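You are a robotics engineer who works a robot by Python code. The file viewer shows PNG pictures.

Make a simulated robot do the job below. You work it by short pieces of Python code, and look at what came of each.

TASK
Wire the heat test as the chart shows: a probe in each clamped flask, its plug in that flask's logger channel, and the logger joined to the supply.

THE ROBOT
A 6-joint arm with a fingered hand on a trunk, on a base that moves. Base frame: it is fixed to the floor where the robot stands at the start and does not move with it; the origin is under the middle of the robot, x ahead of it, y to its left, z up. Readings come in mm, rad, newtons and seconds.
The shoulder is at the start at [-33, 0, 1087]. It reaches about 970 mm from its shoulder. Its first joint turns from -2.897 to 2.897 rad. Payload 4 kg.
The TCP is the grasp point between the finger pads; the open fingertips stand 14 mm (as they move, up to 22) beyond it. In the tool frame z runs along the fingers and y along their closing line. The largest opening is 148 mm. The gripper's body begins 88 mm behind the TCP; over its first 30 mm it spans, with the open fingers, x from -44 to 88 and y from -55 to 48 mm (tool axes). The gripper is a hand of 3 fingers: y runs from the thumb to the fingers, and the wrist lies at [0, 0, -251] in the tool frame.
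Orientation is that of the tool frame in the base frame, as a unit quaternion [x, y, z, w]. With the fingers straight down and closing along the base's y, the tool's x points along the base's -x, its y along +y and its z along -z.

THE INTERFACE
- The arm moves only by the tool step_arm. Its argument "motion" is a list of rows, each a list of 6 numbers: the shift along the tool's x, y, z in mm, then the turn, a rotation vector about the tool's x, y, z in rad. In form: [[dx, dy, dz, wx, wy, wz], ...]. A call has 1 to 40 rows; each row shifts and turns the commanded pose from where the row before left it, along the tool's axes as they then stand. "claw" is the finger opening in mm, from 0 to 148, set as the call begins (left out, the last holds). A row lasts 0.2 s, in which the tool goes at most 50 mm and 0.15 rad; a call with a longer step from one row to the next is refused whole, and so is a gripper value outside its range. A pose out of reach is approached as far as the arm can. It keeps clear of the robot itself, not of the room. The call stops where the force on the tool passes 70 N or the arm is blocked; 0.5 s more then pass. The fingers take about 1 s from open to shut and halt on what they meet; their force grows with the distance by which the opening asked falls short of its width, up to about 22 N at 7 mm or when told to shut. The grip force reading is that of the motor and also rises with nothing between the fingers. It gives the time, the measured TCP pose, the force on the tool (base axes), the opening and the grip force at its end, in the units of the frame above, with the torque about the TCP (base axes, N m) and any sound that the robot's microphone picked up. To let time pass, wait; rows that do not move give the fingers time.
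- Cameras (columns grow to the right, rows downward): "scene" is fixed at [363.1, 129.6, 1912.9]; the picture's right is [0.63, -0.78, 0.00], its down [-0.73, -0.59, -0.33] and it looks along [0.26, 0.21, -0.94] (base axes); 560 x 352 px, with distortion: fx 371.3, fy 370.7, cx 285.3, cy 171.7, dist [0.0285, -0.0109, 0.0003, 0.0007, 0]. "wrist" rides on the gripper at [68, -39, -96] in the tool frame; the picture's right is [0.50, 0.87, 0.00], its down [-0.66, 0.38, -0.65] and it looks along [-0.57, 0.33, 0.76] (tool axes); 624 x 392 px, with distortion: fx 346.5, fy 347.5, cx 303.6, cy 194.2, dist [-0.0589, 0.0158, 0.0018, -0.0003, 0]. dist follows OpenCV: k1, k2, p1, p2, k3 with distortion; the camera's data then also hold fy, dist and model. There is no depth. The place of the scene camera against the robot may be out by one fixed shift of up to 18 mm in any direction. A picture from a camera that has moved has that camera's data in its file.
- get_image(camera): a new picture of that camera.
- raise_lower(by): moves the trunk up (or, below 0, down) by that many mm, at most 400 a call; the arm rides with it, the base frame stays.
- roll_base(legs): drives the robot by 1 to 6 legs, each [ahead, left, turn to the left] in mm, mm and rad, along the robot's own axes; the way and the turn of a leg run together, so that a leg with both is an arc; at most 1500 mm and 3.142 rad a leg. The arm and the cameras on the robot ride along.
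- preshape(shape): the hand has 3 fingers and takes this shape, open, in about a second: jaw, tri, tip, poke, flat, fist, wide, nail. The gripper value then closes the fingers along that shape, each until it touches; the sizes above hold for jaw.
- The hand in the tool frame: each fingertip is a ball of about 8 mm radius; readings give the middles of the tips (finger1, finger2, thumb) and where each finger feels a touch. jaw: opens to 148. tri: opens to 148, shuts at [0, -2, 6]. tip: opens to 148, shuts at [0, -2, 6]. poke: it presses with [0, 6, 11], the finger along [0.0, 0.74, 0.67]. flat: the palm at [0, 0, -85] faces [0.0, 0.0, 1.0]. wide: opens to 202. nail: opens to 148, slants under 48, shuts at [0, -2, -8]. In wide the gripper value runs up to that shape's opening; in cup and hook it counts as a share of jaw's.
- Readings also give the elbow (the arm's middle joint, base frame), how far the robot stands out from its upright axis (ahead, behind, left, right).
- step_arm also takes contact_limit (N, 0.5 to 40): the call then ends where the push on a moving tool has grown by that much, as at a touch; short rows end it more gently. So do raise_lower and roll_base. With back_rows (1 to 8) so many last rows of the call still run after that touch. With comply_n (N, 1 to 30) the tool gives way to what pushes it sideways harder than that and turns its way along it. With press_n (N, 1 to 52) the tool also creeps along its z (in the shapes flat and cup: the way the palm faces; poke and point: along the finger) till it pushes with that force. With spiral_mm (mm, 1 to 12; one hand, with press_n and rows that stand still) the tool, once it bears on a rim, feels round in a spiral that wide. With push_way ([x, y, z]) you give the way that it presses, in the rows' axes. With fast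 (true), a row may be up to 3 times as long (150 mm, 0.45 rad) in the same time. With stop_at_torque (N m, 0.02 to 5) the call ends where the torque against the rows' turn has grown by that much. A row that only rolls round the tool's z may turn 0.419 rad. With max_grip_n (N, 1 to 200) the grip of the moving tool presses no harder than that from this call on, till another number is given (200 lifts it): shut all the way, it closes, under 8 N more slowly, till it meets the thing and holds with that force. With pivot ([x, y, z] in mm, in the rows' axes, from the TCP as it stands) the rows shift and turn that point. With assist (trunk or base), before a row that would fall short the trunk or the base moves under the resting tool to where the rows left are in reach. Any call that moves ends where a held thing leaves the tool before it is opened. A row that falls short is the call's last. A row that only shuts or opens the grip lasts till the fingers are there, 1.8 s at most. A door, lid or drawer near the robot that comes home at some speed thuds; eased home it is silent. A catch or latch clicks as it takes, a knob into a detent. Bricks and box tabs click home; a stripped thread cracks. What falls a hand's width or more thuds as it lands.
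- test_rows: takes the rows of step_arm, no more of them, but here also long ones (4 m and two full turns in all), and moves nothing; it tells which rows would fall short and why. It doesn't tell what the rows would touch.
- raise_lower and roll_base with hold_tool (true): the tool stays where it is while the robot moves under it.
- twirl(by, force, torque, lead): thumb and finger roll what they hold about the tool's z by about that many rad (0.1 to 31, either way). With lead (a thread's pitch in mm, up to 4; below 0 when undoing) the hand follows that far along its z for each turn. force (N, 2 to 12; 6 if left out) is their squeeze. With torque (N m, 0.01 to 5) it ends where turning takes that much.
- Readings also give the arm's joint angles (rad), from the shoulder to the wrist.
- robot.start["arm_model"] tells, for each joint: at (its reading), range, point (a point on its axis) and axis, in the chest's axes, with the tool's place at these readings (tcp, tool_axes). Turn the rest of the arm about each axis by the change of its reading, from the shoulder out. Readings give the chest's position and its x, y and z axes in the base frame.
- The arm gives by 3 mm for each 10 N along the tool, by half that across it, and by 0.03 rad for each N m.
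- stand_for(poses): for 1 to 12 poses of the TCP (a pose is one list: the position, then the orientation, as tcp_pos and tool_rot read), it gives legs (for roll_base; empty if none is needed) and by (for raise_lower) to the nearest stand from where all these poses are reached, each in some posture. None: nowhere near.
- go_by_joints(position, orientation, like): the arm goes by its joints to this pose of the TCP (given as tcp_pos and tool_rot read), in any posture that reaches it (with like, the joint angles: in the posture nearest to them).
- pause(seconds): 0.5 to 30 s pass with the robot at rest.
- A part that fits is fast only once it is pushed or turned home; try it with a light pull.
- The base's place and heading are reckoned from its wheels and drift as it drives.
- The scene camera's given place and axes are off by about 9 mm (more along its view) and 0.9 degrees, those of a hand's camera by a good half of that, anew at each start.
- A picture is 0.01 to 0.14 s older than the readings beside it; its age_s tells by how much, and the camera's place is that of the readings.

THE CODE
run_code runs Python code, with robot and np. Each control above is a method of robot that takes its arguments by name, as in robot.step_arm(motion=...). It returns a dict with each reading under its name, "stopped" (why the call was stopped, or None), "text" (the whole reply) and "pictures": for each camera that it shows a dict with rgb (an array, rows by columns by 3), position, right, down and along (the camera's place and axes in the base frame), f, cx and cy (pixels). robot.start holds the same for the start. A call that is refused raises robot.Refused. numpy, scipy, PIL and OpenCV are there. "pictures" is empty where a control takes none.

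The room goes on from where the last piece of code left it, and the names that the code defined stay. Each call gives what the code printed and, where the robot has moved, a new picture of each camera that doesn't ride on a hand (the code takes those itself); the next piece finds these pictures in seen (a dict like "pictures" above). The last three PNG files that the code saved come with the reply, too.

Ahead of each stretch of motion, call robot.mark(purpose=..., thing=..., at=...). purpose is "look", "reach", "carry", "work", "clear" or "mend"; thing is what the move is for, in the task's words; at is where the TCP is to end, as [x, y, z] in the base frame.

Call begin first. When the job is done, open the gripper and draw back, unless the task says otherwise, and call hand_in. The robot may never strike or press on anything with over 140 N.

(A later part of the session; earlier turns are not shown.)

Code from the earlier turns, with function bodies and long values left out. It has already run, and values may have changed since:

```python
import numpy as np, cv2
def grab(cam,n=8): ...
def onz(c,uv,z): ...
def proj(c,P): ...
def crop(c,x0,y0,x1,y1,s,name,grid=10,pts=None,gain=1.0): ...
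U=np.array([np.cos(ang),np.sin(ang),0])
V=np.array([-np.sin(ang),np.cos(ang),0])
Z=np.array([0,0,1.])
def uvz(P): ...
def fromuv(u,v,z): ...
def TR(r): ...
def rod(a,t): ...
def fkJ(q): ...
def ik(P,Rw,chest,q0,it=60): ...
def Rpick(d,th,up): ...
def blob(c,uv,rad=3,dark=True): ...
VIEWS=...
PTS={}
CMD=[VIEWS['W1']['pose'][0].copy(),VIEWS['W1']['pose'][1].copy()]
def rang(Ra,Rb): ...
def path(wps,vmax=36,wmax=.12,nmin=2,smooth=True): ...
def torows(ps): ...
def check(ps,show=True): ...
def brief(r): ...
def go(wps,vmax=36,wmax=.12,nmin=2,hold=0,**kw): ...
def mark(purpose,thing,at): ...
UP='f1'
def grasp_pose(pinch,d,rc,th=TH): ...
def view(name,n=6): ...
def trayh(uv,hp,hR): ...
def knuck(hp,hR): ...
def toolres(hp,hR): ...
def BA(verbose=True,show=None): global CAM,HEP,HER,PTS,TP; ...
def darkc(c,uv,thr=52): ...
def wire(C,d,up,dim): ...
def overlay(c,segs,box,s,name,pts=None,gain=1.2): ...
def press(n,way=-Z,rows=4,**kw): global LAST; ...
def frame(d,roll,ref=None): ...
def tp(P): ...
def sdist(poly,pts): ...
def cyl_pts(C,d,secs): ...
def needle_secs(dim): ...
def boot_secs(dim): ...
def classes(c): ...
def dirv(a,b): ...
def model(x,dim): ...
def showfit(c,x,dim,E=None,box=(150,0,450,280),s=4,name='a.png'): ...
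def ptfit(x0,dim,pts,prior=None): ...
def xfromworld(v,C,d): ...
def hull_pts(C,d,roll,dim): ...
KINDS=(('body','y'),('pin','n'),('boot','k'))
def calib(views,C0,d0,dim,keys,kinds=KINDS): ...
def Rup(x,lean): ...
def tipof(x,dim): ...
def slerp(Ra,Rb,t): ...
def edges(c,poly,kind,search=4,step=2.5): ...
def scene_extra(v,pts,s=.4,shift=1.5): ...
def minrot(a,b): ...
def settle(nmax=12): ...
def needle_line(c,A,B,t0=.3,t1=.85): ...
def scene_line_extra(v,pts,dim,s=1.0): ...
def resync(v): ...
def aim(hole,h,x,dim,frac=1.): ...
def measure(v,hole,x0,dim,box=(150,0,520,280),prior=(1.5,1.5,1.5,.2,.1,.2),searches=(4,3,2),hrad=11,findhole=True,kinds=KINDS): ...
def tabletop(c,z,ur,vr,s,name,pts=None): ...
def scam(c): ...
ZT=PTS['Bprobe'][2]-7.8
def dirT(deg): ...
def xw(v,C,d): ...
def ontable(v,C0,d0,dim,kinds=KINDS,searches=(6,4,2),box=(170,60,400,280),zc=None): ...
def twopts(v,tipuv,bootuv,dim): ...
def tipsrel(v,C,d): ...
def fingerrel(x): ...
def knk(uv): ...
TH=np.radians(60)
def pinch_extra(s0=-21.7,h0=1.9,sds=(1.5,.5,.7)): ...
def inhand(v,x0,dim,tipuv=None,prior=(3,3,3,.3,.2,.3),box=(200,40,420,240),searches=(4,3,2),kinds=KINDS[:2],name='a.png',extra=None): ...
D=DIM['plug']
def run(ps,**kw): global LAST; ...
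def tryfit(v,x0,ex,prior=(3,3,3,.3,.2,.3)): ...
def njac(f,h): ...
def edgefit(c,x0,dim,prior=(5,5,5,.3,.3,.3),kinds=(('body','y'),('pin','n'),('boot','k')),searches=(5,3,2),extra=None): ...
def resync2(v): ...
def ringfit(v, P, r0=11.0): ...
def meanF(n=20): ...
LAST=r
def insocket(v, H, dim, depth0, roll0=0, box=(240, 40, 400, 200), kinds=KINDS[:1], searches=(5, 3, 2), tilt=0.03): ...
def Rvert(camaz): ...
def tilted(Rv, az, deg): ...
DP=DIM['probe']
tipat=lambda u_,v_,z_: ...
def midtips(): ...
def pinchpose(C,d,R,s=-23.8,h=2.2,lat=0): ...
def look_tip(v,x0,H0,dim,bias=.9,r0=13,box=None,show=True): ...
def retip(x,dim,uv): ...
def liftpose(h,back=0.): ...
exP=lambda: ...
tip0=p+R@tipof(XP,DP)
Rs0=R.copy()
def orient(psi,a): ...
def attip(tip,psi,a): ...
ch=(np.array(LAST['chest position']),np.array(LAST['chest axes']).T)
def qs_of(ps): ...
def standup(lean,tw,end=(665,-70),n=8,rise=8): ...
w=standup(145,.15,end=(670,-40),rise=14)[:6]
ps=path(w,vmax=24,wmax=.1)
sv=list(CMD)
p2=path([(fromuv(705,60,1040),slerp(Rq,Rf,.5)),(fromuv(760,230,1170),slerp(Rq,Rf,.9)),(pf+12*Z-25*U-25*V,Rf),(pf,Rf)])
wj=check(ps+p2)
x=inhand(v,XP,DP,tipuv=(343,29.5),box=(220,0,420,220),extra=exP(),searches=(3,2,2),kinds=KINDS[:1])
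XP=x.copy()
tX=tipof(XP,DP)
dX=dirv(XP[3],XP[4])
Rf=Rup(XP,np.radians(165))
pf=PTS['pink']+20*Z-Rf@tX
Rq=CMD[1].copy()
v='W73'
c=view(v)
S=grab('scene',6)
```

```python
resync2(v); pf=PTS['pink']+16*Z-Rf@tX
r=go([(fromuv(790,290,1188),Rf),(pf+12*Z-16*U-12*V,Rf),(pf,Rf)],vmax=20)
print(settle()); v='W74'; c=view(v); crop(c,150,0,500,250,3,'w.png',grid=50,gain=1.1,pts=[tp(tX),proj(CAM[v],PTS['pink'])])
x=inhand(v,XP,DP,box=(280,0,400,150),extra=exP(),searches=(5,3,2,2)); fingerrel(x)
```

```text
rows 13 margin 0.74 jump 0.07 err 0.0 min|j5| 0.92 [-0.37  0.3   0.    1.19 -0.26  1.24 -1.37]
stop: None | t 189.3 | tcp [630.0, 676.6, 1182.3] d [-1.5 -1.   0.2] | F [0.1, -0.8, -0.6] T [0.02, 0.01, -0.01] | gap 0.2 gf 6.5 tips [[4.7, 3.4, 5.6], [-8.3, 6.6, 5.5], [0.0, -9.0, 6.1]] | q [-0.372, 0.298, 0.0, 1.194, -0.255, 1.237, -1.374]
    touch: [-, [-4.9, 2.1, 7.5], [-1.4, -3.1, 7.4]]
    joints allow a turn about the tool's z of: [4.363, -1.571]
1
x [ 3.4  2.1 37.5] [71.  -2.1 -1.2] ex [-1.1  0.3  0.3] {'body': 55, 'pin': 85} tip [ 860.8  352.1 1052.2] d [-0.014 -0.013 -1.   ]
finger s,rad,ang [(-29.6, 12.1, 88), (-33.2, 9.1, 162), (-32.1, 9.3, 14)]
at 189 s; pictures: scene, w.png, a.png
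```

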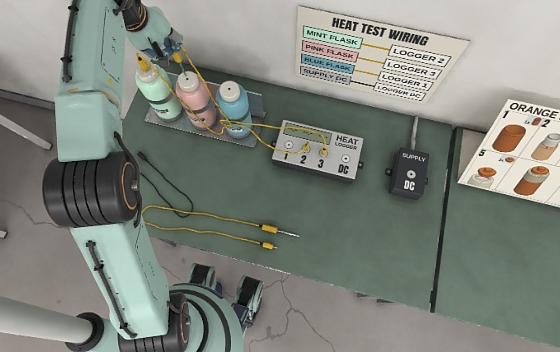

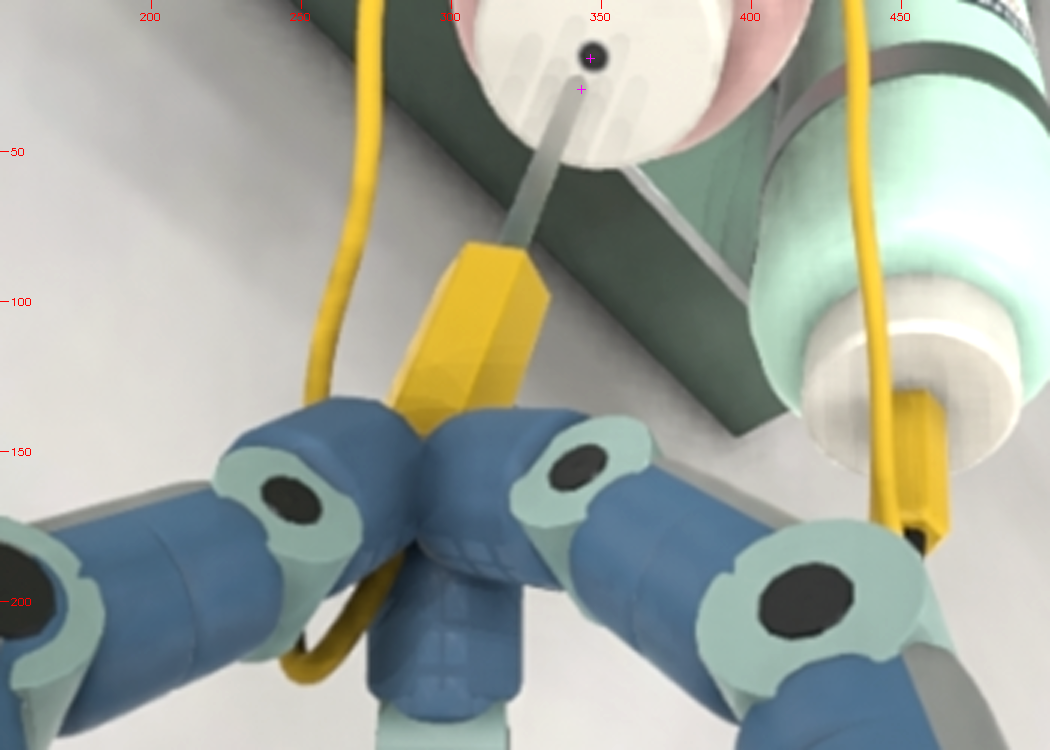

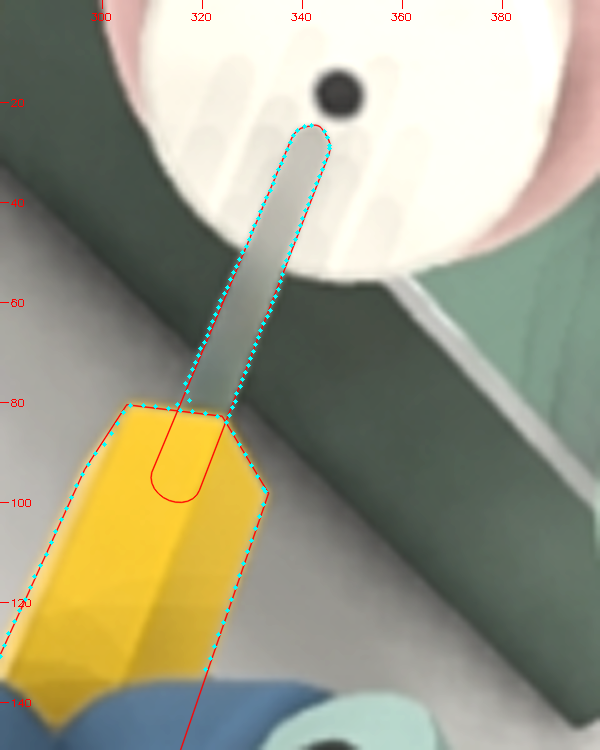

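```python
XP=x.copy(); t=tipof(XP,DP); XP[:3]+=2*(t-HEP)/np.linalg.norm(t-HEP)
H=onz(CAM[v],blob(c,(347.3,18.2),8),PTS['pink'][2]); print(uvz(H))
resync2(v); pe,Ri=aim(H,3,XP,DP,frac=.8)
mark('work',"probe, into the pink flask",pe-38*Z)
r=go([(pe+4*Z,Ri),(pe,Ri)],vmax=5,wmax=.03,nmin=3)
print(settle()); v='W75'; c=view(v)
x=inhand(v,XP,DP,box=(280,0,400,150),extra=exP(),searches=(3,2,2)); t=tipof(x,DP); x[:3]+=2*(t-HEP)/np.linalg.norm(t-HEP)
p,R=VIEWS[v]['pose']; print('tip-hole',uvz(p+R@tipof(x,DP)-H).round(1)); crop(c,320,5,365,50,20,'b.png',grid=5,pts=[tp(tipof(x,DP)),proj(CAM[v],H)])
```

```text
[ 862.49502782  353.8487667  1035.79117769]
rows 3 margin 0.79 jump 0.03 err 0.0 min|j5| 1.18 [-0.37  0.28  0.    1.25 -0.25  1.18 -1.36]
stop: None | t 190.2 | tcp [629.5, 676.2, 1171.0] d [-0.6 -0.3  0.3] | F [0.1, 0.1, -0.7] T [0.04, 0.04, 0.0] | gap 0.2 gf 5.3 tips [[4.7, 3.4, 5.6], [-8.3, 6.6, 5.5], [0.0, -9.0, 6.1]] | q [-0.372, 0.29, 0.0, 1.241, -0.26, 1.19, -1.361]
    touch: [-, [-5.2, 2.3, 7.4], [-0.7, -3.0, 6.7]]
    joints allow a turn about the tool's z of: [4.363, -1.571]
3
x [ 3.2  2.2 38. ] [71.  -2.2 -0.5] ex [-1.4  0.6  0.4] {'body': 55, 'pin': 85} tip [ 861.7  352.5 1040.2] d [-0.007 -0.012 -1.   ]
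tip-hole [-0.  -1.   2.6]
at 190 s; pictures: scene, a.png, b.png
```

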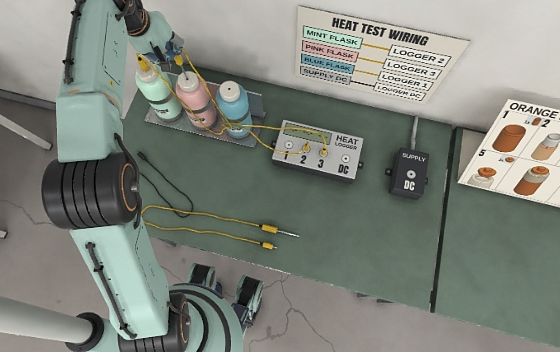

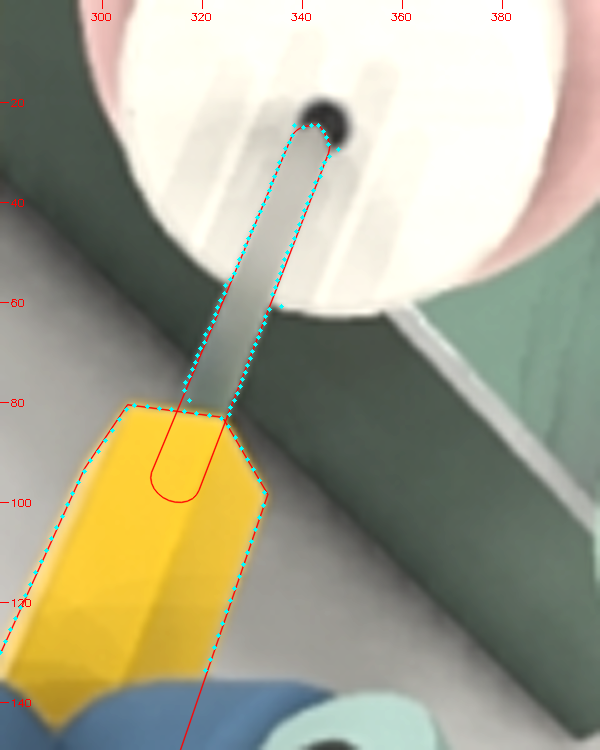

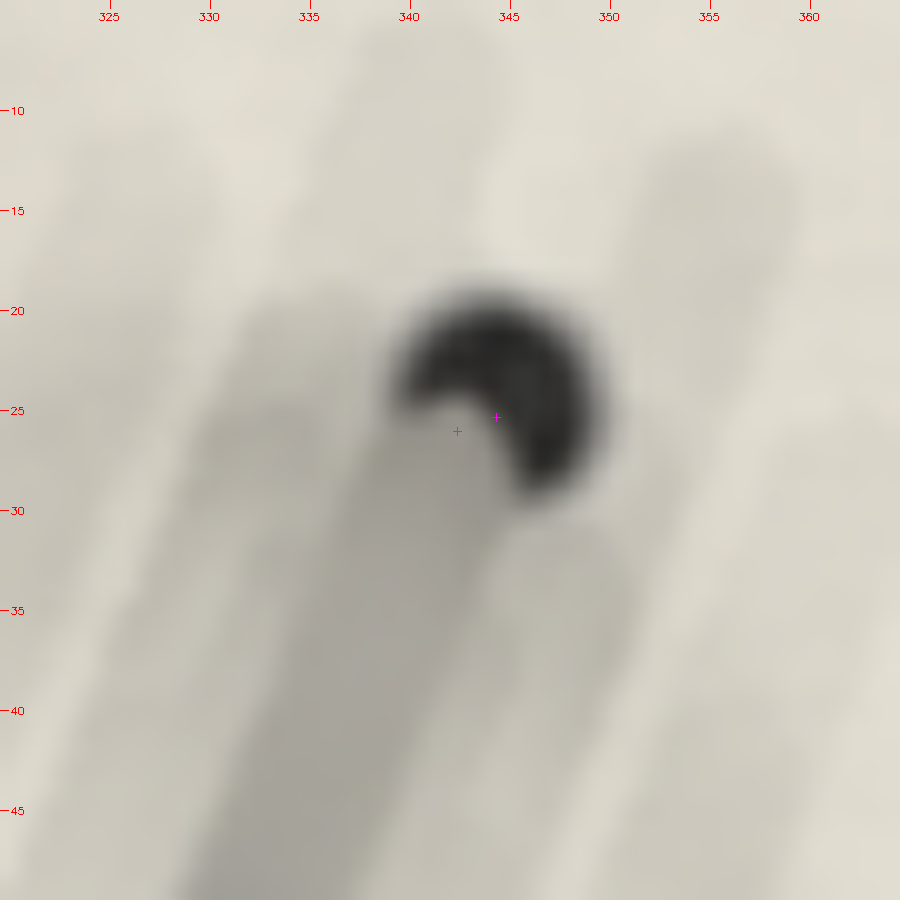

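```python
XP=x.copy(); Ts3=VIEWS[v]['pose'][0].copy(); p0=CMD[0].copy(); R0=CMD[1].copy()
hs=[1.2,2.6,4.2,6,8.5,12,16.5,21,25.5,30,33.5,36,38]
r=run([(p0+(.8*V-.1*U)*min(1,h/1.2)+(-.5*U-.7*V)*h/38*0-h*Z,R0) for h in hs],contact_limit=3.2)
print(settle()); v='W76'; c=view(v); mv=uvz(VIEWS[v]['pose'][0]-Ts3); print('moved',mv.round(1))
y,xx=insocket(v,H,DP,-mv[2]-2.6,XP[5],box=(250,10,400,170),tilt=.05); fingerrel(xx)
```

```text
stop: stopped in row 13: the force on the tool changed by as much as was asked; the commanded pose now lies on the row's line, as far along as the tool got | t 193.7 | tcp [629.7, 677.4, 1135.3] d [0. 0. 0.] | F [0.0, -0.4, -0.4] T [-0.04, 0.01, 0.02] | gap 0.3 gf 6.4 tips [[4.7, 3.4, 5.6], [-8.3, 6.6, 5.5], [0.0, -9.0, 6.1]] | q [-0.37, 0.297, 0.0, 1.332, -0.271, 1.098, -1.337]
    touch: [-, [-4.7, 2.6, 7.7], [-1.4, -2.8, 6.8]]
    joints allow a turn about the tool's z of: [4.189, -1.571]
    stopped in row 13: the force on the tool changed by as much as was asked; the commanded pose now lies on the row's line, as far along as the tool got
1
moved [ -0.    0.5 -35.1]
depth 30.5 of 71.1 tilt [-0.3 -0.3] roll 0 off [ 0.02 -0.05] {'body': 68}
finger s,rad,ang [(-29.7, 12.8, 85), (-33.3, 9.1, 155), (-32.4, 9.8, 17)]
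at 194 s; pictures: scene, a.png
```

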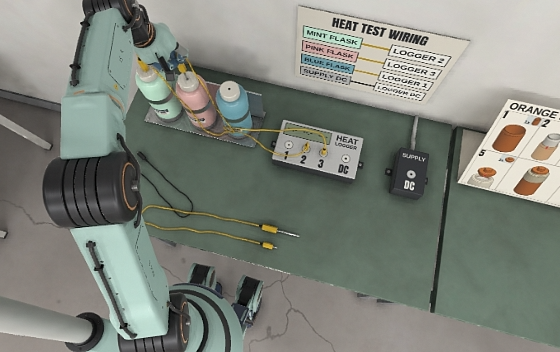

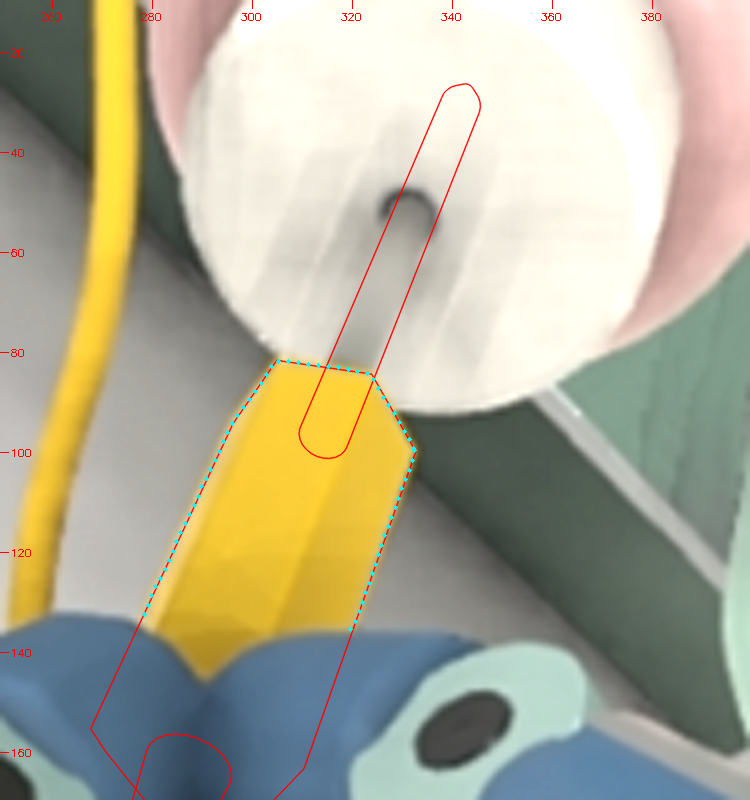

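```python
HP=H.copy(); zs=HP[2]-34+DP['pin']+DP['L']
CMD[0],CMD[1]=TR(LAST); Rv=slerp(np.eye(3),minrot(CMD[1]@Z,-Z),.88)@CMD[1]@rod(Z,.15); pv=np.r_[HP[:2],zs+7.5]-Rv@(6*Z)
mark('work',"probe in the pink flask, pressed home",pv-38*Z)
p0=CMD[0].copy(); print(uvz(pv-p0))
ps=path([(p0+.5*(pv-p0)+1*Z,slerp(CMD[1],Rv,.5)),(pv,Rv)],vmax=5,wmax=.08); check(ps)
r=run(ps,claw=17)
print(settle()); v='W77'; c=view(v)
y,xx=insocket(v,HP,DP,33,xx[5]-.15,box=(230,30,400,220),tilt=.05,searches=(8,4,2)); fingerrel(xx)
```

```text
[ 8.6583594  -2.1165783  -4.41222083]
rows 7 margin 0.51 jump 0.08 err 0.0 min|j5| 1.12 [-0.29  0.52  0.    0.93 -0.07  1.5  -1.35]
stop: None | t 195.3 | tcp [639.0, 678.8, 1133.1] d [ 0.5 -0.3  2.2] | F [0.2, -0.2, 0.2] T [0.0, 0.02, -0.01] | gap 17.1 gf 0.1 tips [[14.1, 8.1, 6.5], [-14.6, 7.9, 5.8], [-0.4, -17.3, 5.7]] | q [-0.288, 0.522, 0.0, 0.922, -0.061, 1.503, -1.346]
    joints allow a turn about the tool's z of: [4.363, -1.571]
1
depth 28.9 of 71.1 tilt [0.8 1.1] roll -5 off [ 1.27 -0.04] {'body': 72}
finger s,rad,ang [(-25.5, 16.0, 102), (-27.0, 18.5, -145), (-27.4, 15.8, -30)]
at 195 s; pictures: scene, a.png
```

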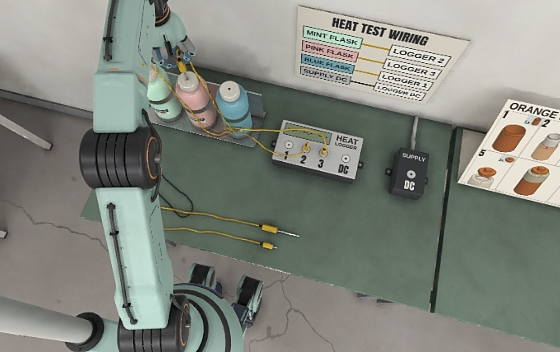

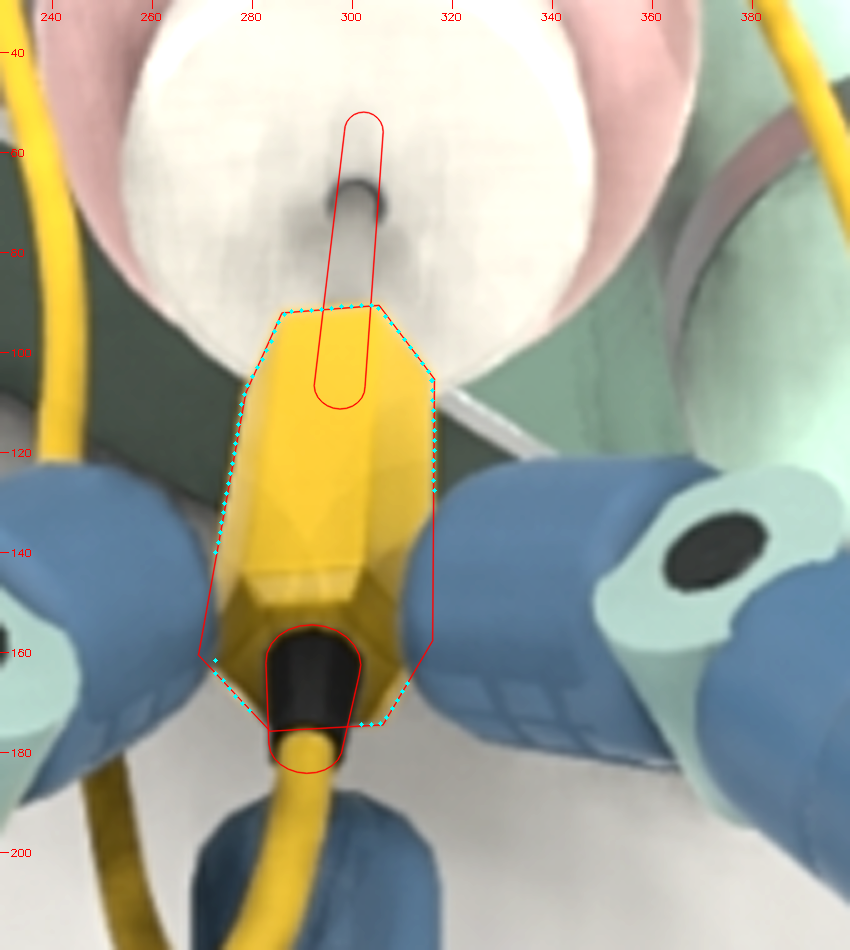

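```python
p0=CMD[0].copy(); R0=CMD[1].copy(); p1=p0+4*Z
r=run([(p1,R0)]); r=run([(p1,R0)]*2,claw=0,max_grip_n=14); z0=r['tcp_pos'][2]
r=press(22,rows=20); print('down',z0-r['tcp_pos'][2])
print(settle()); v='W78'; c=view(v)
y,xx=insocket(v,HP,DP,float(np.clip(30+z0-r['tcp_pos'][2]-1,30,71)),xx[5],box=(220,40,380,220)); fingerrel(xx)
```

```text
stop: None | t 195.9 | tcp [639.1, 679.1, 1135.8] d [0.6 0.  0.9] | F [-0.2, 0.3, -0.8] T [0.01, 0.03, 0.02] | gap 17.1 gf 0.0 tips [[14.1, 8.1, 6.5], [-14.6, 7.9, 5.8], [-0.4, -17.3, 5.7]] | q [-0.288, 0.524, 0.0, 0.909, -0.061, 1.515, -1.347]
    joints allow a turn about the tool's z of: [4.363, -1.571]
stop: None | t 197.0 | tcp [638.9, 679.2, 1136.1] d [0.4 0.1 1.2] | F [-0.7, 0.6, 0.2] T [0.02, 0.08, -0.02] | gap 0.0 gf 14.1 tips [[8.0, 5.5, 6.7], [-8.1, 3.7, 7.0], [0.2, -7.0, 5.8]] | q [-0.288, 0.524, 0.0, 0.908, -0.059, 1.515, -1.347]
    mean force: [-0.16, -0.06, 0.78]
    touch: [[5.3, 5.2, 13.8], [-5.2, 2.4, 11.9], [-0.3, -1.9, 7.0]]
    joints allow a turn about the tool's z of: [4.363, -1.571]
stop: None | t 201.2 | tcp [637.2, 678.3, 1095.9] d [ -1.3  -0.8 -39. ] | F [-0.3, -0.5, 21.8] T [0.08, 0.17, -0.01] | gap 0.0 gf 14.1 tips [[8.0, 5.7, 5.9], [-8.1, 3.7, 7.0], [0.2, -7.0, 5.8]] | q [-0.281, 0.517, 0.0, 1.04, -0.054, 1.382, -1.347]
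    mean force: [-0.64, -0.3, 11.05]
    touch: [[7.1, 5.0, 14.1], [-5.2, 2.7, 11.7], [-0.4, -2.1, 7.4]]
    joints allow a turn about the tool's z of: [4.363, -1.571]
    heard: snap
down 40.19999999999982
1
depth 70.2 of 71.1 tilt [-0.2 -0.4] roll 0 off [0.88 0.04] {'body': 54}
finger s,rad,ang [(-30.8, 9.9, 87), (-30.4, 7.7, -139), (-31.1, 8.3, -23)]
at 201 s; pictures: scene, a.png
```

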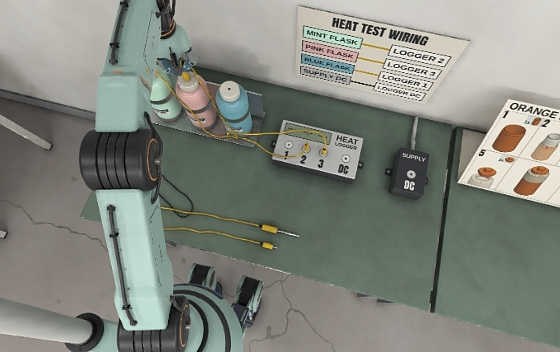

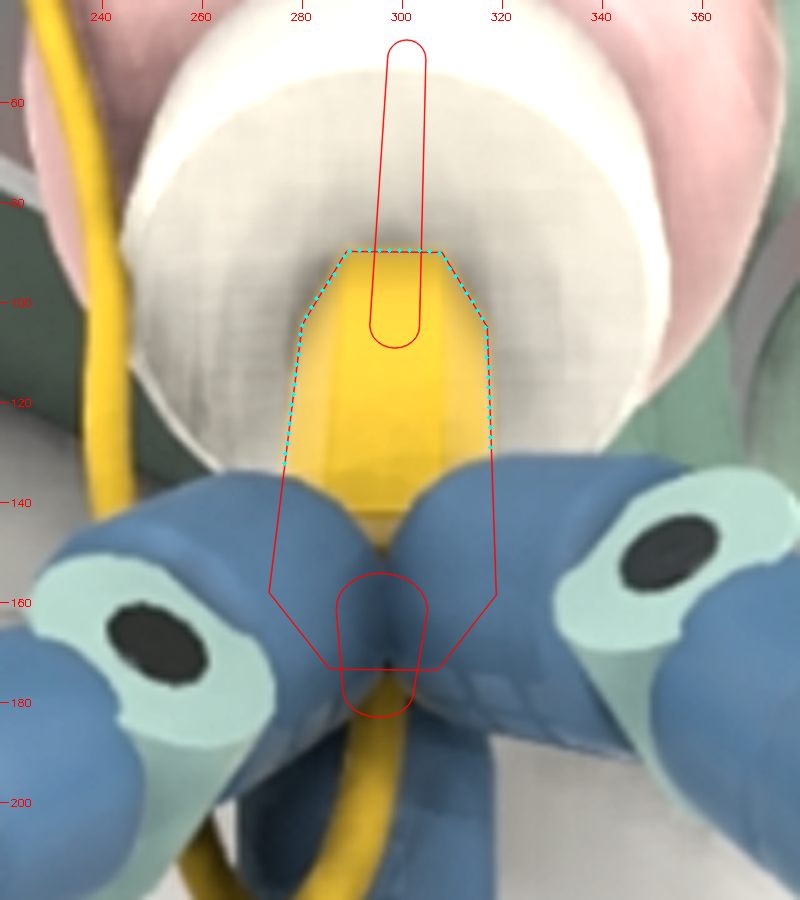

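```python
S=grab('scene',12); SC=scam(S); tabletop(SC,ZT+6.5,(470,600),(-70,150),5.5,'s.png')
ch=(np.array(LAST['chest position']),np.array(LAST['chest axes']).T)
Ca=fromuv(509,39,ZT+6.5); da=dirT(-90)
for hdg in (-90,-80,-100):
    Rg=Rpick(dirT(hdg),TH,UP); pg,_=grasp_pose(np.r_[Ca[:2],ZT+8.7]-(D['L']/2+9)*da,dirT(hdg),15,TH)
    for q0 in ([0,.7,0,2.2,-1.8,1.,-2.2],[0,.7,0,2.2,1.3,-1.,.9]):
        q,e,m=ik(pg,Rg,ch,q0,300); print(hdg,q.round(2),round(e,1),round(m,2))
print(uvz(ch[0]))
```

```text
-90 [-0.3   0.76  0.    2.5  -1.43  1.03 -1.78] 0.1 0.06
-90 [-0.3   0.76  0.    2.5   1.71 -1.03  1.37] 0.0 0.06
-80 [-0.33  0.79  0.    2.57 -1.63  1.08 -1.64] 18.2 0.0
-80 [-0.33  0.79  0.    2.57  1.51 -1.08  1.5 ] 18.3 0.0
-100 [-0.26  0.74  0.    2.41 -1.24  1.03 -1.9 ] 0.0 0.16
-100 [-0.26  0.74  0.    2.41  1.9  -1.03  1.24] 0.0 0.16
[ 229.69806485  197.87288597 1091.8       ]
at 201 s; pictures: s.png
```

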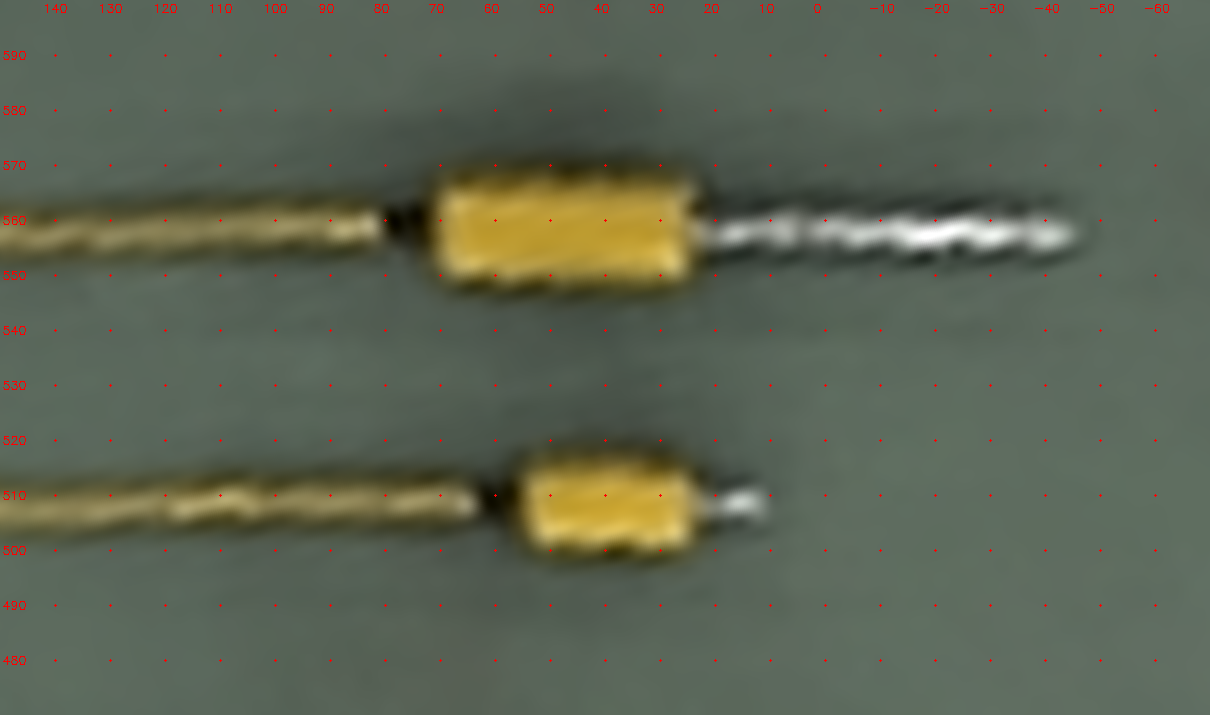

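```python
CMD[0],CMD[1]=TR(LAST); CMD[0]=CMD[0]-6*Z; p0=CMD[0].copy(); R0=CMD[1].copy()
Ca=fromuv(508.5,39.5,ZT+6.5); da=dirT(-90); hd=dirT(-94)
Rg=Rpick(hd,TH,UP); pg,_=grasp_pose(np.r_[Ca[:2],ZT+8.7]-(D['L']/2+9.5)*da,hd,15,TH)
ps0=[(p0+4*Z,R0),(p0+10*Z,R0),(p0+26*Z,R0),(p0+48*Z,R0),(p0+68*Z-8*U,R0)]
sv=list(CMD); CMD[0],CMD[1]=ps0[-1]
ps1=path([(fromuv(775,290,1150),slerp(R0,Rg,.15)),(fromuv(625,130,980),slerp(R0,Rg,.6)),(pg+45*Z+22*U,slerp(R0,Rg,.93)),(pg+11*Z,Rg)],vmax=40,wmax=.13); CMD[0],CMD[1]=sv
check(ps0+ps1); print(qs_of(ps0+ps1)[::3].round(2))
t=robot.test_rows(motion=torows(ps0+ps1)); print(t['text'])
```

```text
rows 24 margin 0.09 jump 0.12 err 0.0 min|j5| 1.03 [-0.29  0.71  0.    2.48 -1.33  1.03 -1.85]
[[-0.28  0.51  0.    1.05 -0.05  1.38 -1.35]
 [-0.28  0.52  0.    0.91 -0.05  1.51 -1.35]
 [-0.26  0.4   0.    1.06 -0.07  1.56 -1.49]
 [-0.21  0.27  0.    1.36 -0.17  1.57 -1.82]
 [-0.18  0.23  0.    1.69 -0.34  1.43 -2.09]
 [-0.17  0.27  0.    1.98 -0.56  1.25 -2.21]
 [-0.18  0.35  0.    2.23 -0.84  1.1  -2.2 ]
 [-0.24  0.56  0.    2.43 -1.2   1.03 -1.99]]
every row is in reach
fingertips at the last pose, as now bent (base frame): [[441.0, 257.0, 835.0], [433.0, 261.0, 821.0], [446.0, 266.0, 823.0]]
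at 201 s; pictures: scene
```

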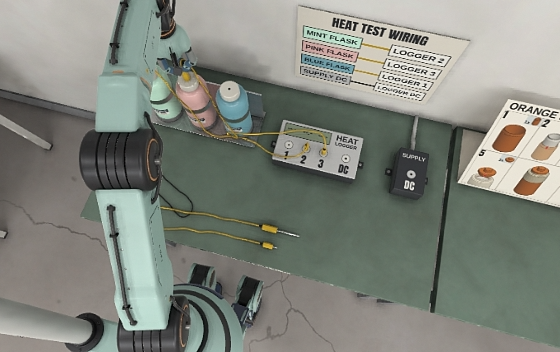

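```python
mark('clear',"probe in the pink flask",ps0[-1][0]); r=run(ps0,claw=32)
mark('reach',"plug of the blue flask's lead",pg); r=run(ps1,claw=14.5)
print(settle()); v='W79'; c=view(v); crop(c,0,0,624,392,2,'w.png',grid=50,gain=1.2)
Ca,da=ontable(v,Ca,da,D,box=(220,40,400,220),searches=(9,5,3,2)); tipsrel(v,Ca,da)
```

```text
stop: None | t 202.7 | tcp [632.3, 676.9, 1152.5] d [ 2.4  1.9 -5.4] | F [0.3, 0.0, 0.4] T [-0.02, -0.01, 0.03] | gap 32.3 gf 0.0 tips [[20.8, 11.4, 4.8], [-20.5, 12.7, 5.7], [0.0, -23.8, 5.9]] | q [-0.293, 0.501, 0.0, 0.902, -0.063, 1.545, -1.344]
    joints allow a turn about the tool's z of: [4.363, -1.571]
stop: None | t 206.8 | tcp [437.9, 269.2, 828.8] d [ 1.8 -0.5 -0.7] | F [0.3, -0.7, 0.2] T [-0.02, 0.02, 0.05] | gap 14.9 gf 0.0 tips [[13.0, 6.5, 6.2], [-13.0, 8.1, 5.7], [-0.4, -14.6, 6.0]] | q [-0.288, 0.724, 0.0, 2.477, -1.337, 1.045, -1.848]
    joints allow a turn about the tool's z of: [4.712, -1.047]
1
on table [509.6  41.5 806.8] dir -90.7 {'body': 74, 'pin': 23, 'boot': 8}
tips s,lat,h [[-8.9, 0.1, 31.7], [-20.7, -13.7, 13.0], [-19.2, 12.2, 12.4]]
at 207 s; pictures: scene, w.png, a.png
```

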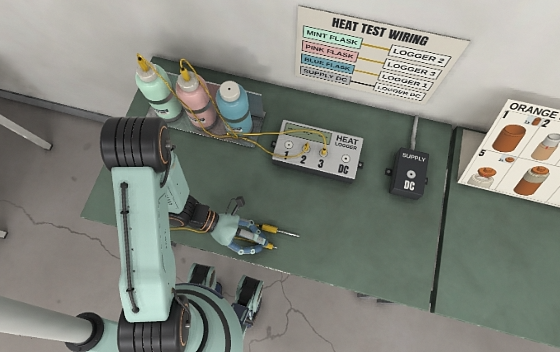

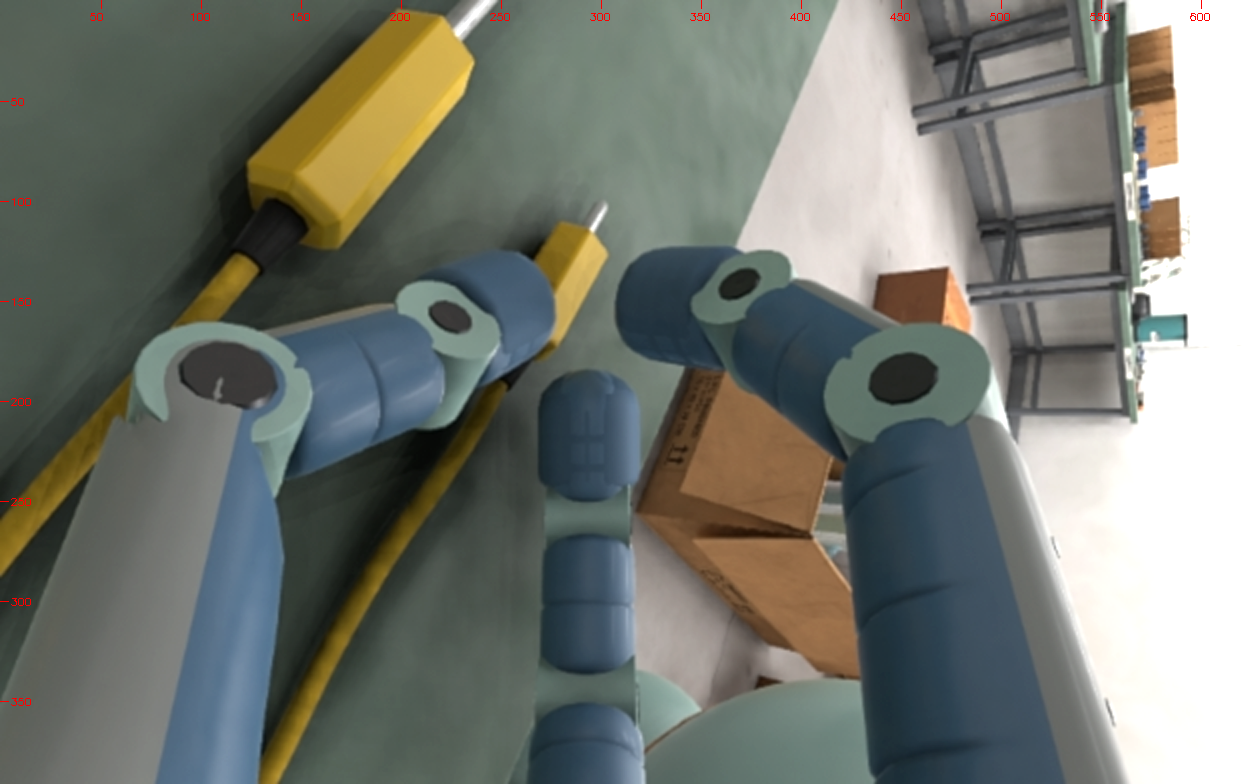

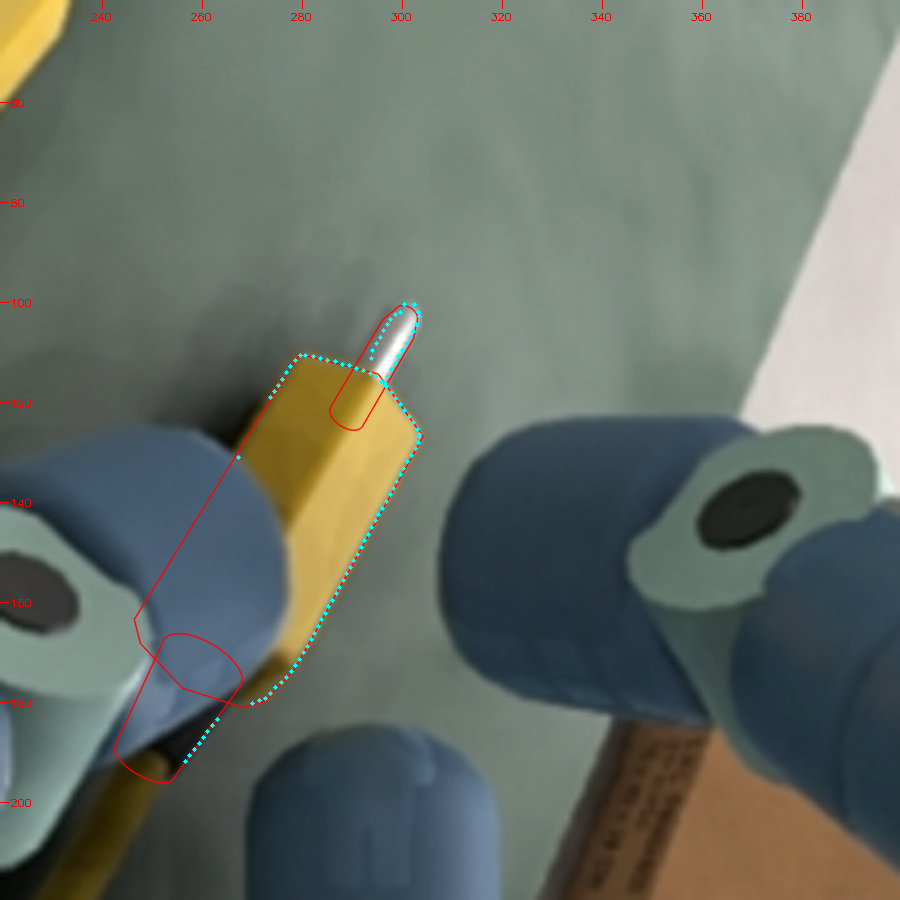

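```python
CAp,dAp=ontable(v,fromuv(559,49,ZT+7.85),dirT(-90),DP,box=(80,0,280,160),searches=(10,5,3,2))
resync2(v); p0=CMD[0].copy(); R0=CMD[1].copy(); sh=-3.4*da+.6*np.cross(Z,da)
r=run([(p0-h*Z+sh*min(1,h/5),R0) for h in (2,5,8,9.8,11,12.2,13.4,14.6)],contact_limit=4)
p1=CMD[0].copy(); R1=CMD[1].copy()
r=run([(p1-1.8*Z,R1)]*2); p,R=TR(r); print('tip heights',((np.array(r['fingertips'])@R.T+p)[:,2]-ZT).round(1))
v='W80'; c=view(v); Ca,da=ontable(v,Ca,da,D,box=(220,40,400,220),searches=(4,3,2)); tipsrel(v,Ca,da)
```

```text
on table [559.5  50.2 808.1] dir -90.3 {'body': 123, 'pin': 18, 'boot': 1}
stop: stopped in row 8: the force on the tool changed by as much as was asked; the commanded pose now lies on the row's line, as far along as the tool got | t 209.0 | tcp [437.2, 270.8, 819.6] d [0. 0. 0.] | F [0.3, 0.6, 2.9] T [0.02, 0.02, -0.03] | gap 14.1 gf 0.0 tips [[13.0, 6.5, 6.2], [-13.0, 8.1, 5.7], [-0.4, -14.6, 6.0]] | q [-0.295, 0.761, 0.0, 2.456, -1.337, 1.038, -1.829]
    touch: [-, [-33.1, 12.0, -3.8], [-5.1, -15.9, 15.2]]
    joints allow a turn about the tool's z of: [4.712, -1.047]
    stopped in row 8: the force on the tool changed by as much as was asked; the commanded pose now lies on the row's line, as far along as the tool got
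stop: None | t 209.8 | tcp [437.1, 271.7, 818.7] d [-0.1  0.9  0.9] | F [0.9, 1.2, 7.9] T [0.05, 0.07, -0.01] | gap 14.6 gf 0.0 tips [[13.0, 6.5, 6.2], [-11.8, 7.6, 6.6], [-0.4, -14.6, 6.0]] | q [-0.297, 0.763, 0.0, 2.456, -1.339, 1.038, -1.826]
    touch: [-, [-32.5, 12.3, -3.8], [-5.4, -16.1, 14.8]]
    joints allow a turn about the tool's z of: [4.712, -1.047]
tip heights [28.1  9.7  8.8]
on table [509.6  40.4 806.8] dir -90.4 {'body': 50, 'pin': 22, 'boot': 12}
tips s,lat,h [[-13.0, 0.7, 20.8], [-23.6, -12.0, 2.3], [-23.2, 12.9, 1.5]]
at 210 s; pictures: scene, a.png
```

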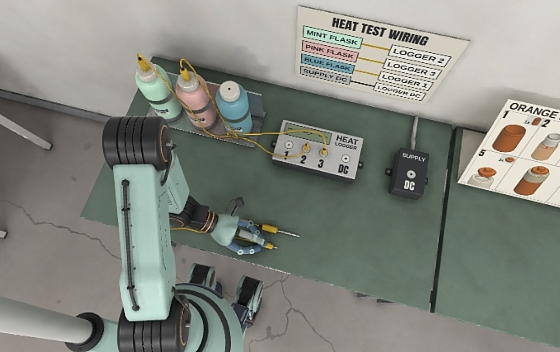

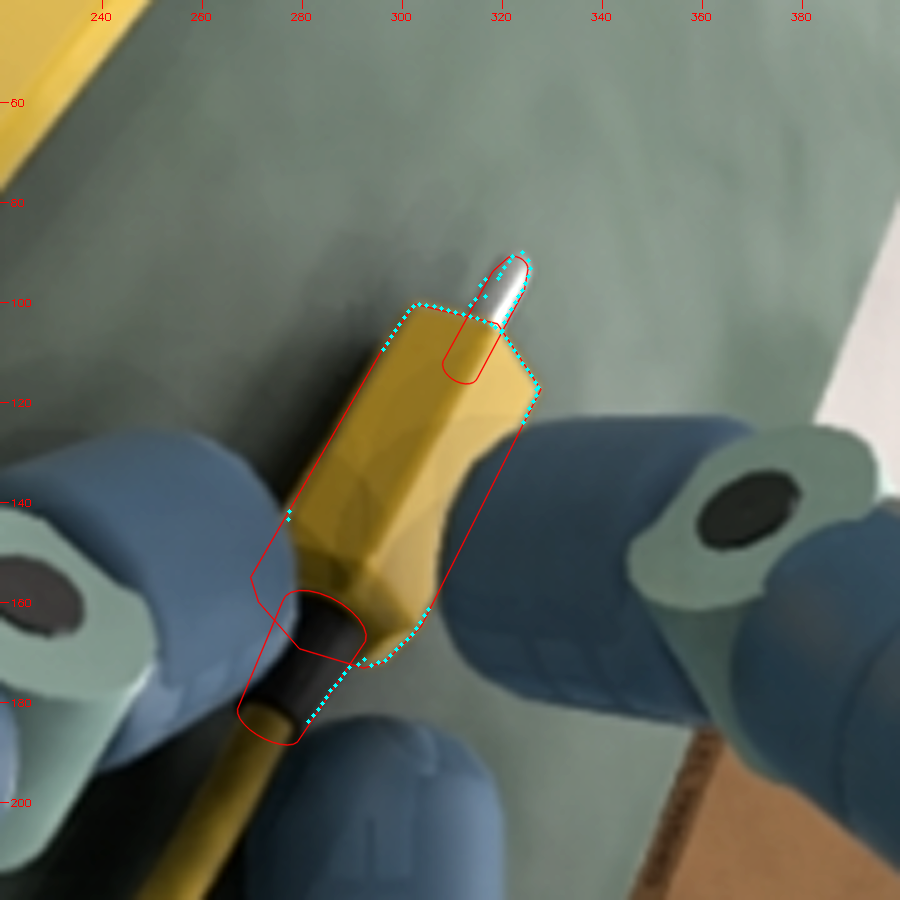

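```python
p1=CMD[0].copy(); R1=CMD[1].copy()
r=run([(p1-.5*Z,R1)]*3,claw=0,max_grip_n=7.5)
hole=fromuv(819.3,54.3,854.2)
mark('carry',"plug of the blue flask's lead, to logger channel 1",hole+68*Z)
p1=CMD[0].copy(); ax=np.cross(Z,da)
r=run([(p1+h*Z,rod(ax,max(0,h-9)*.005)@R1) for h in (4,9,15,21,27)])
print(settle()); v='W81'; c=view(v); x=inhand(v,xw('W80',Ca,da),D,box=(220,40,400,220),extra=pinch_extra(s0=-23,h0=4,sds=(1.5,.7,1.5)),searches=(8,4,2)); fingerrel(x); X=x.copy()
resync2(v); R1=CMD[1].copy()
for lean in (125,140,155):
    Ri=Rup(X,np.radians(lean)); pe=hole+14*Z-Ri@tipof(X,D)
    wps=[(fromuv(545,60,885),slerp(R1,Ri,.15)),(fromuv(660,60,930),slerp(R1,Ri,.55)),(fromuv(780,55,942),slerp(R1,Ri,.95)),(pe,Ri)]
    print(lean,end=' '); check(path(wps,vmax=26,wmax=.1))
```

```text
stop: None | t 210.9 | tcp [438.1, 271.1, 815.5] d [ 0.9  0.3 -1.8] | F [-1.1, -0.6, 2.3] T [-0.05, -0.02, -0.01] | gap 3.6 gf 5.6 tips [[5.0, 3.1, 5.0], [-8.6, 5.9, 6.2], [0.4, -10.2, 6.2]] | q [-0.293, 0.768, 0.0, 2.454, -1.344, 1.038, -1.822]
    mean force: [-0.17, 0.05, 2.03]
    touch: [[1.7, 0.9, 10.3], [-5.0, 0.4, 6.8], [-2.2, -5.1, 7.7]]
    joints allow a turn about the tool's z of: [4.712, -1.047]
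stop: None | t 212.3 | tcp [438.0, 271.4, 842.5] d [ 0.8  0.6 -1.8] | F [-0.3, 0.1, 1.1] T [0.01, -0.02, -0.02] | gap 3.4 gf 2.8 tips [[4.5, 2.3, 4.1], [-8.6, 5.9, 6.2], [0.4, -10.2, 6.2]] | q [-0.264, 0.604, 0.0, 2.525, -1.344, 0.969, -1.918]
    touch: [-, [-4.5, 0.2, 7.0], [-1.6, -4.5, 7.0]]
    joints allow a turn about the tool's z of: [4.887, -1.047]
3
x [ 3.4  0.2 28.2] [61.2 -5.  -3.7] ex [-0.   0.8 -0.1] {'body': 40, 'pin': 21} tip [511.8  12.8 826.5] d [ 0.021 -0.995 -0.101]
finger s,rad,ang [(-20.2, 13.4, 89), (-23.8, 9.7, 157), (-22.3, 10.3, 22)]
125 rows 31 margin 0.05 jump 0.13 err 0.0 min|j5| 0.51 [ 0.07  0.4   0.    1.88 -0.85  0.51 -0.31]
140 rows 29 margin 0.05 jump 0.17 err 0.0 min|j5| 0.33 [ 0.13  0.36  0.    1.97 -0.87  0.33 -0.55]
155 rows 27 margin 0.05 jump 0.18 err 0.0 min|j5| 0.16 [ 0.2   0.34  0.    2.02 -0.58  0.16 -1.11]
at 212 s; pictures: scene, a.png
```

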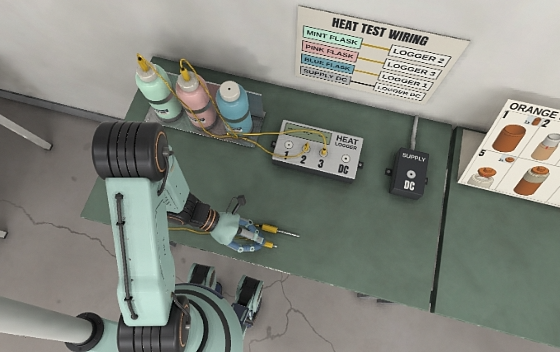

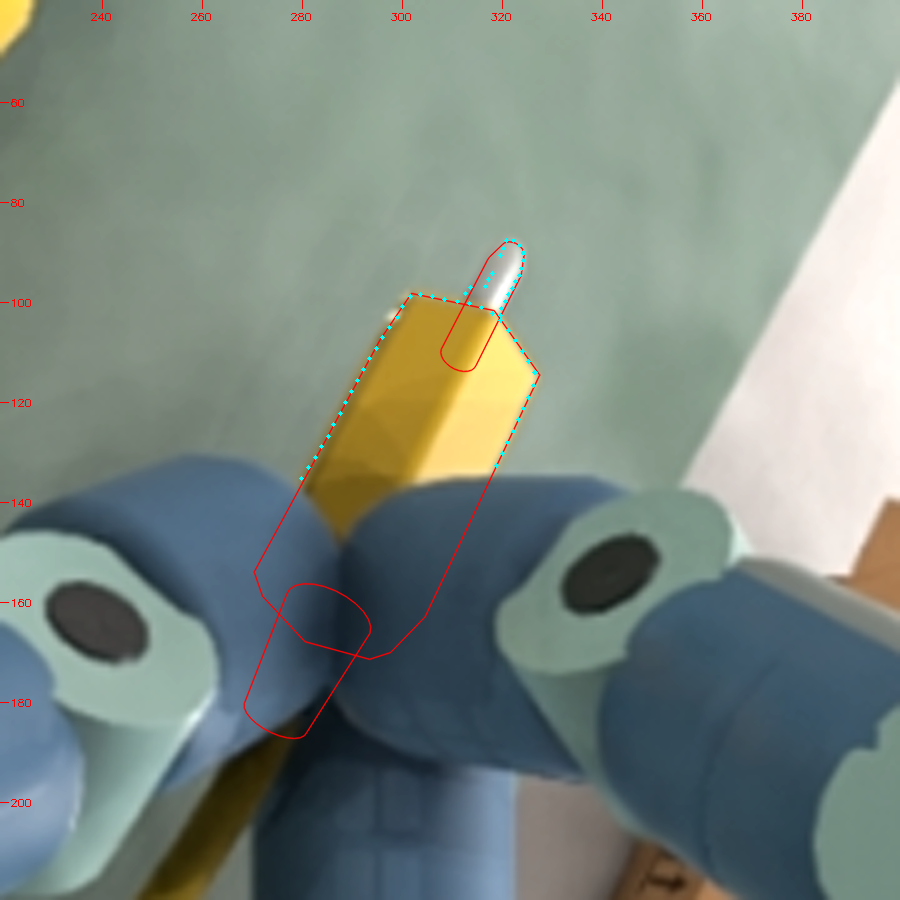

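```python
Ri=Rup(X,np.radians(138)); pe=hole+14*Z-Ri@tipof(X,D)
wps=[(fromuv(545,60,885),slerp(R1,Ri,.15)),(fromuv(660,62,945),slerp(R1,Ri,.55)),(fromuv(785,60,968),slerp(R1,Ri,.95)),(pe+22*Z,Ri),(pe,Ri)]
r=go(wps,vmax=26,wmax=.11)
print(settle()); v='W82'; c=view(v); crop(c,0,0,624,392,2,'w.png',grid=50,gain=1.1,pts=[tp(tipof(X,D)),proj(CAM[v],hole)])
```

```text
rows 28 margin 0.05 jump 0.19 err 0.0 min|j5| 0.35 [ 0.12  0.36  0.    1.96 -0.88  0.35 -0.51]
stop: None | t 218.2 | tcp [712.0, 389.8, 921.3] d [-1.2 -2.9 -1.5] | F [-0.8, 0.1, 0.0] T [-0.01, 0.0, 0.01] | gap 3.3 gf 3.5 tips [[4.5, 2.3, 4.1], [-7.3, 6.5, 5.6], [0.4, -10.2, 6.2]] | q [0.122, 0.367, 0.0, 1.958, -0.862, 0.351, -0.527]
    touch: [-, [-3.7, 2.2, 6.3], [-0.9, -4.8, 6.2]]
    joints allow a turn about the tool's z of: [3.491, -2.443]
1
at 218 s; pictures: scene, w.png
```

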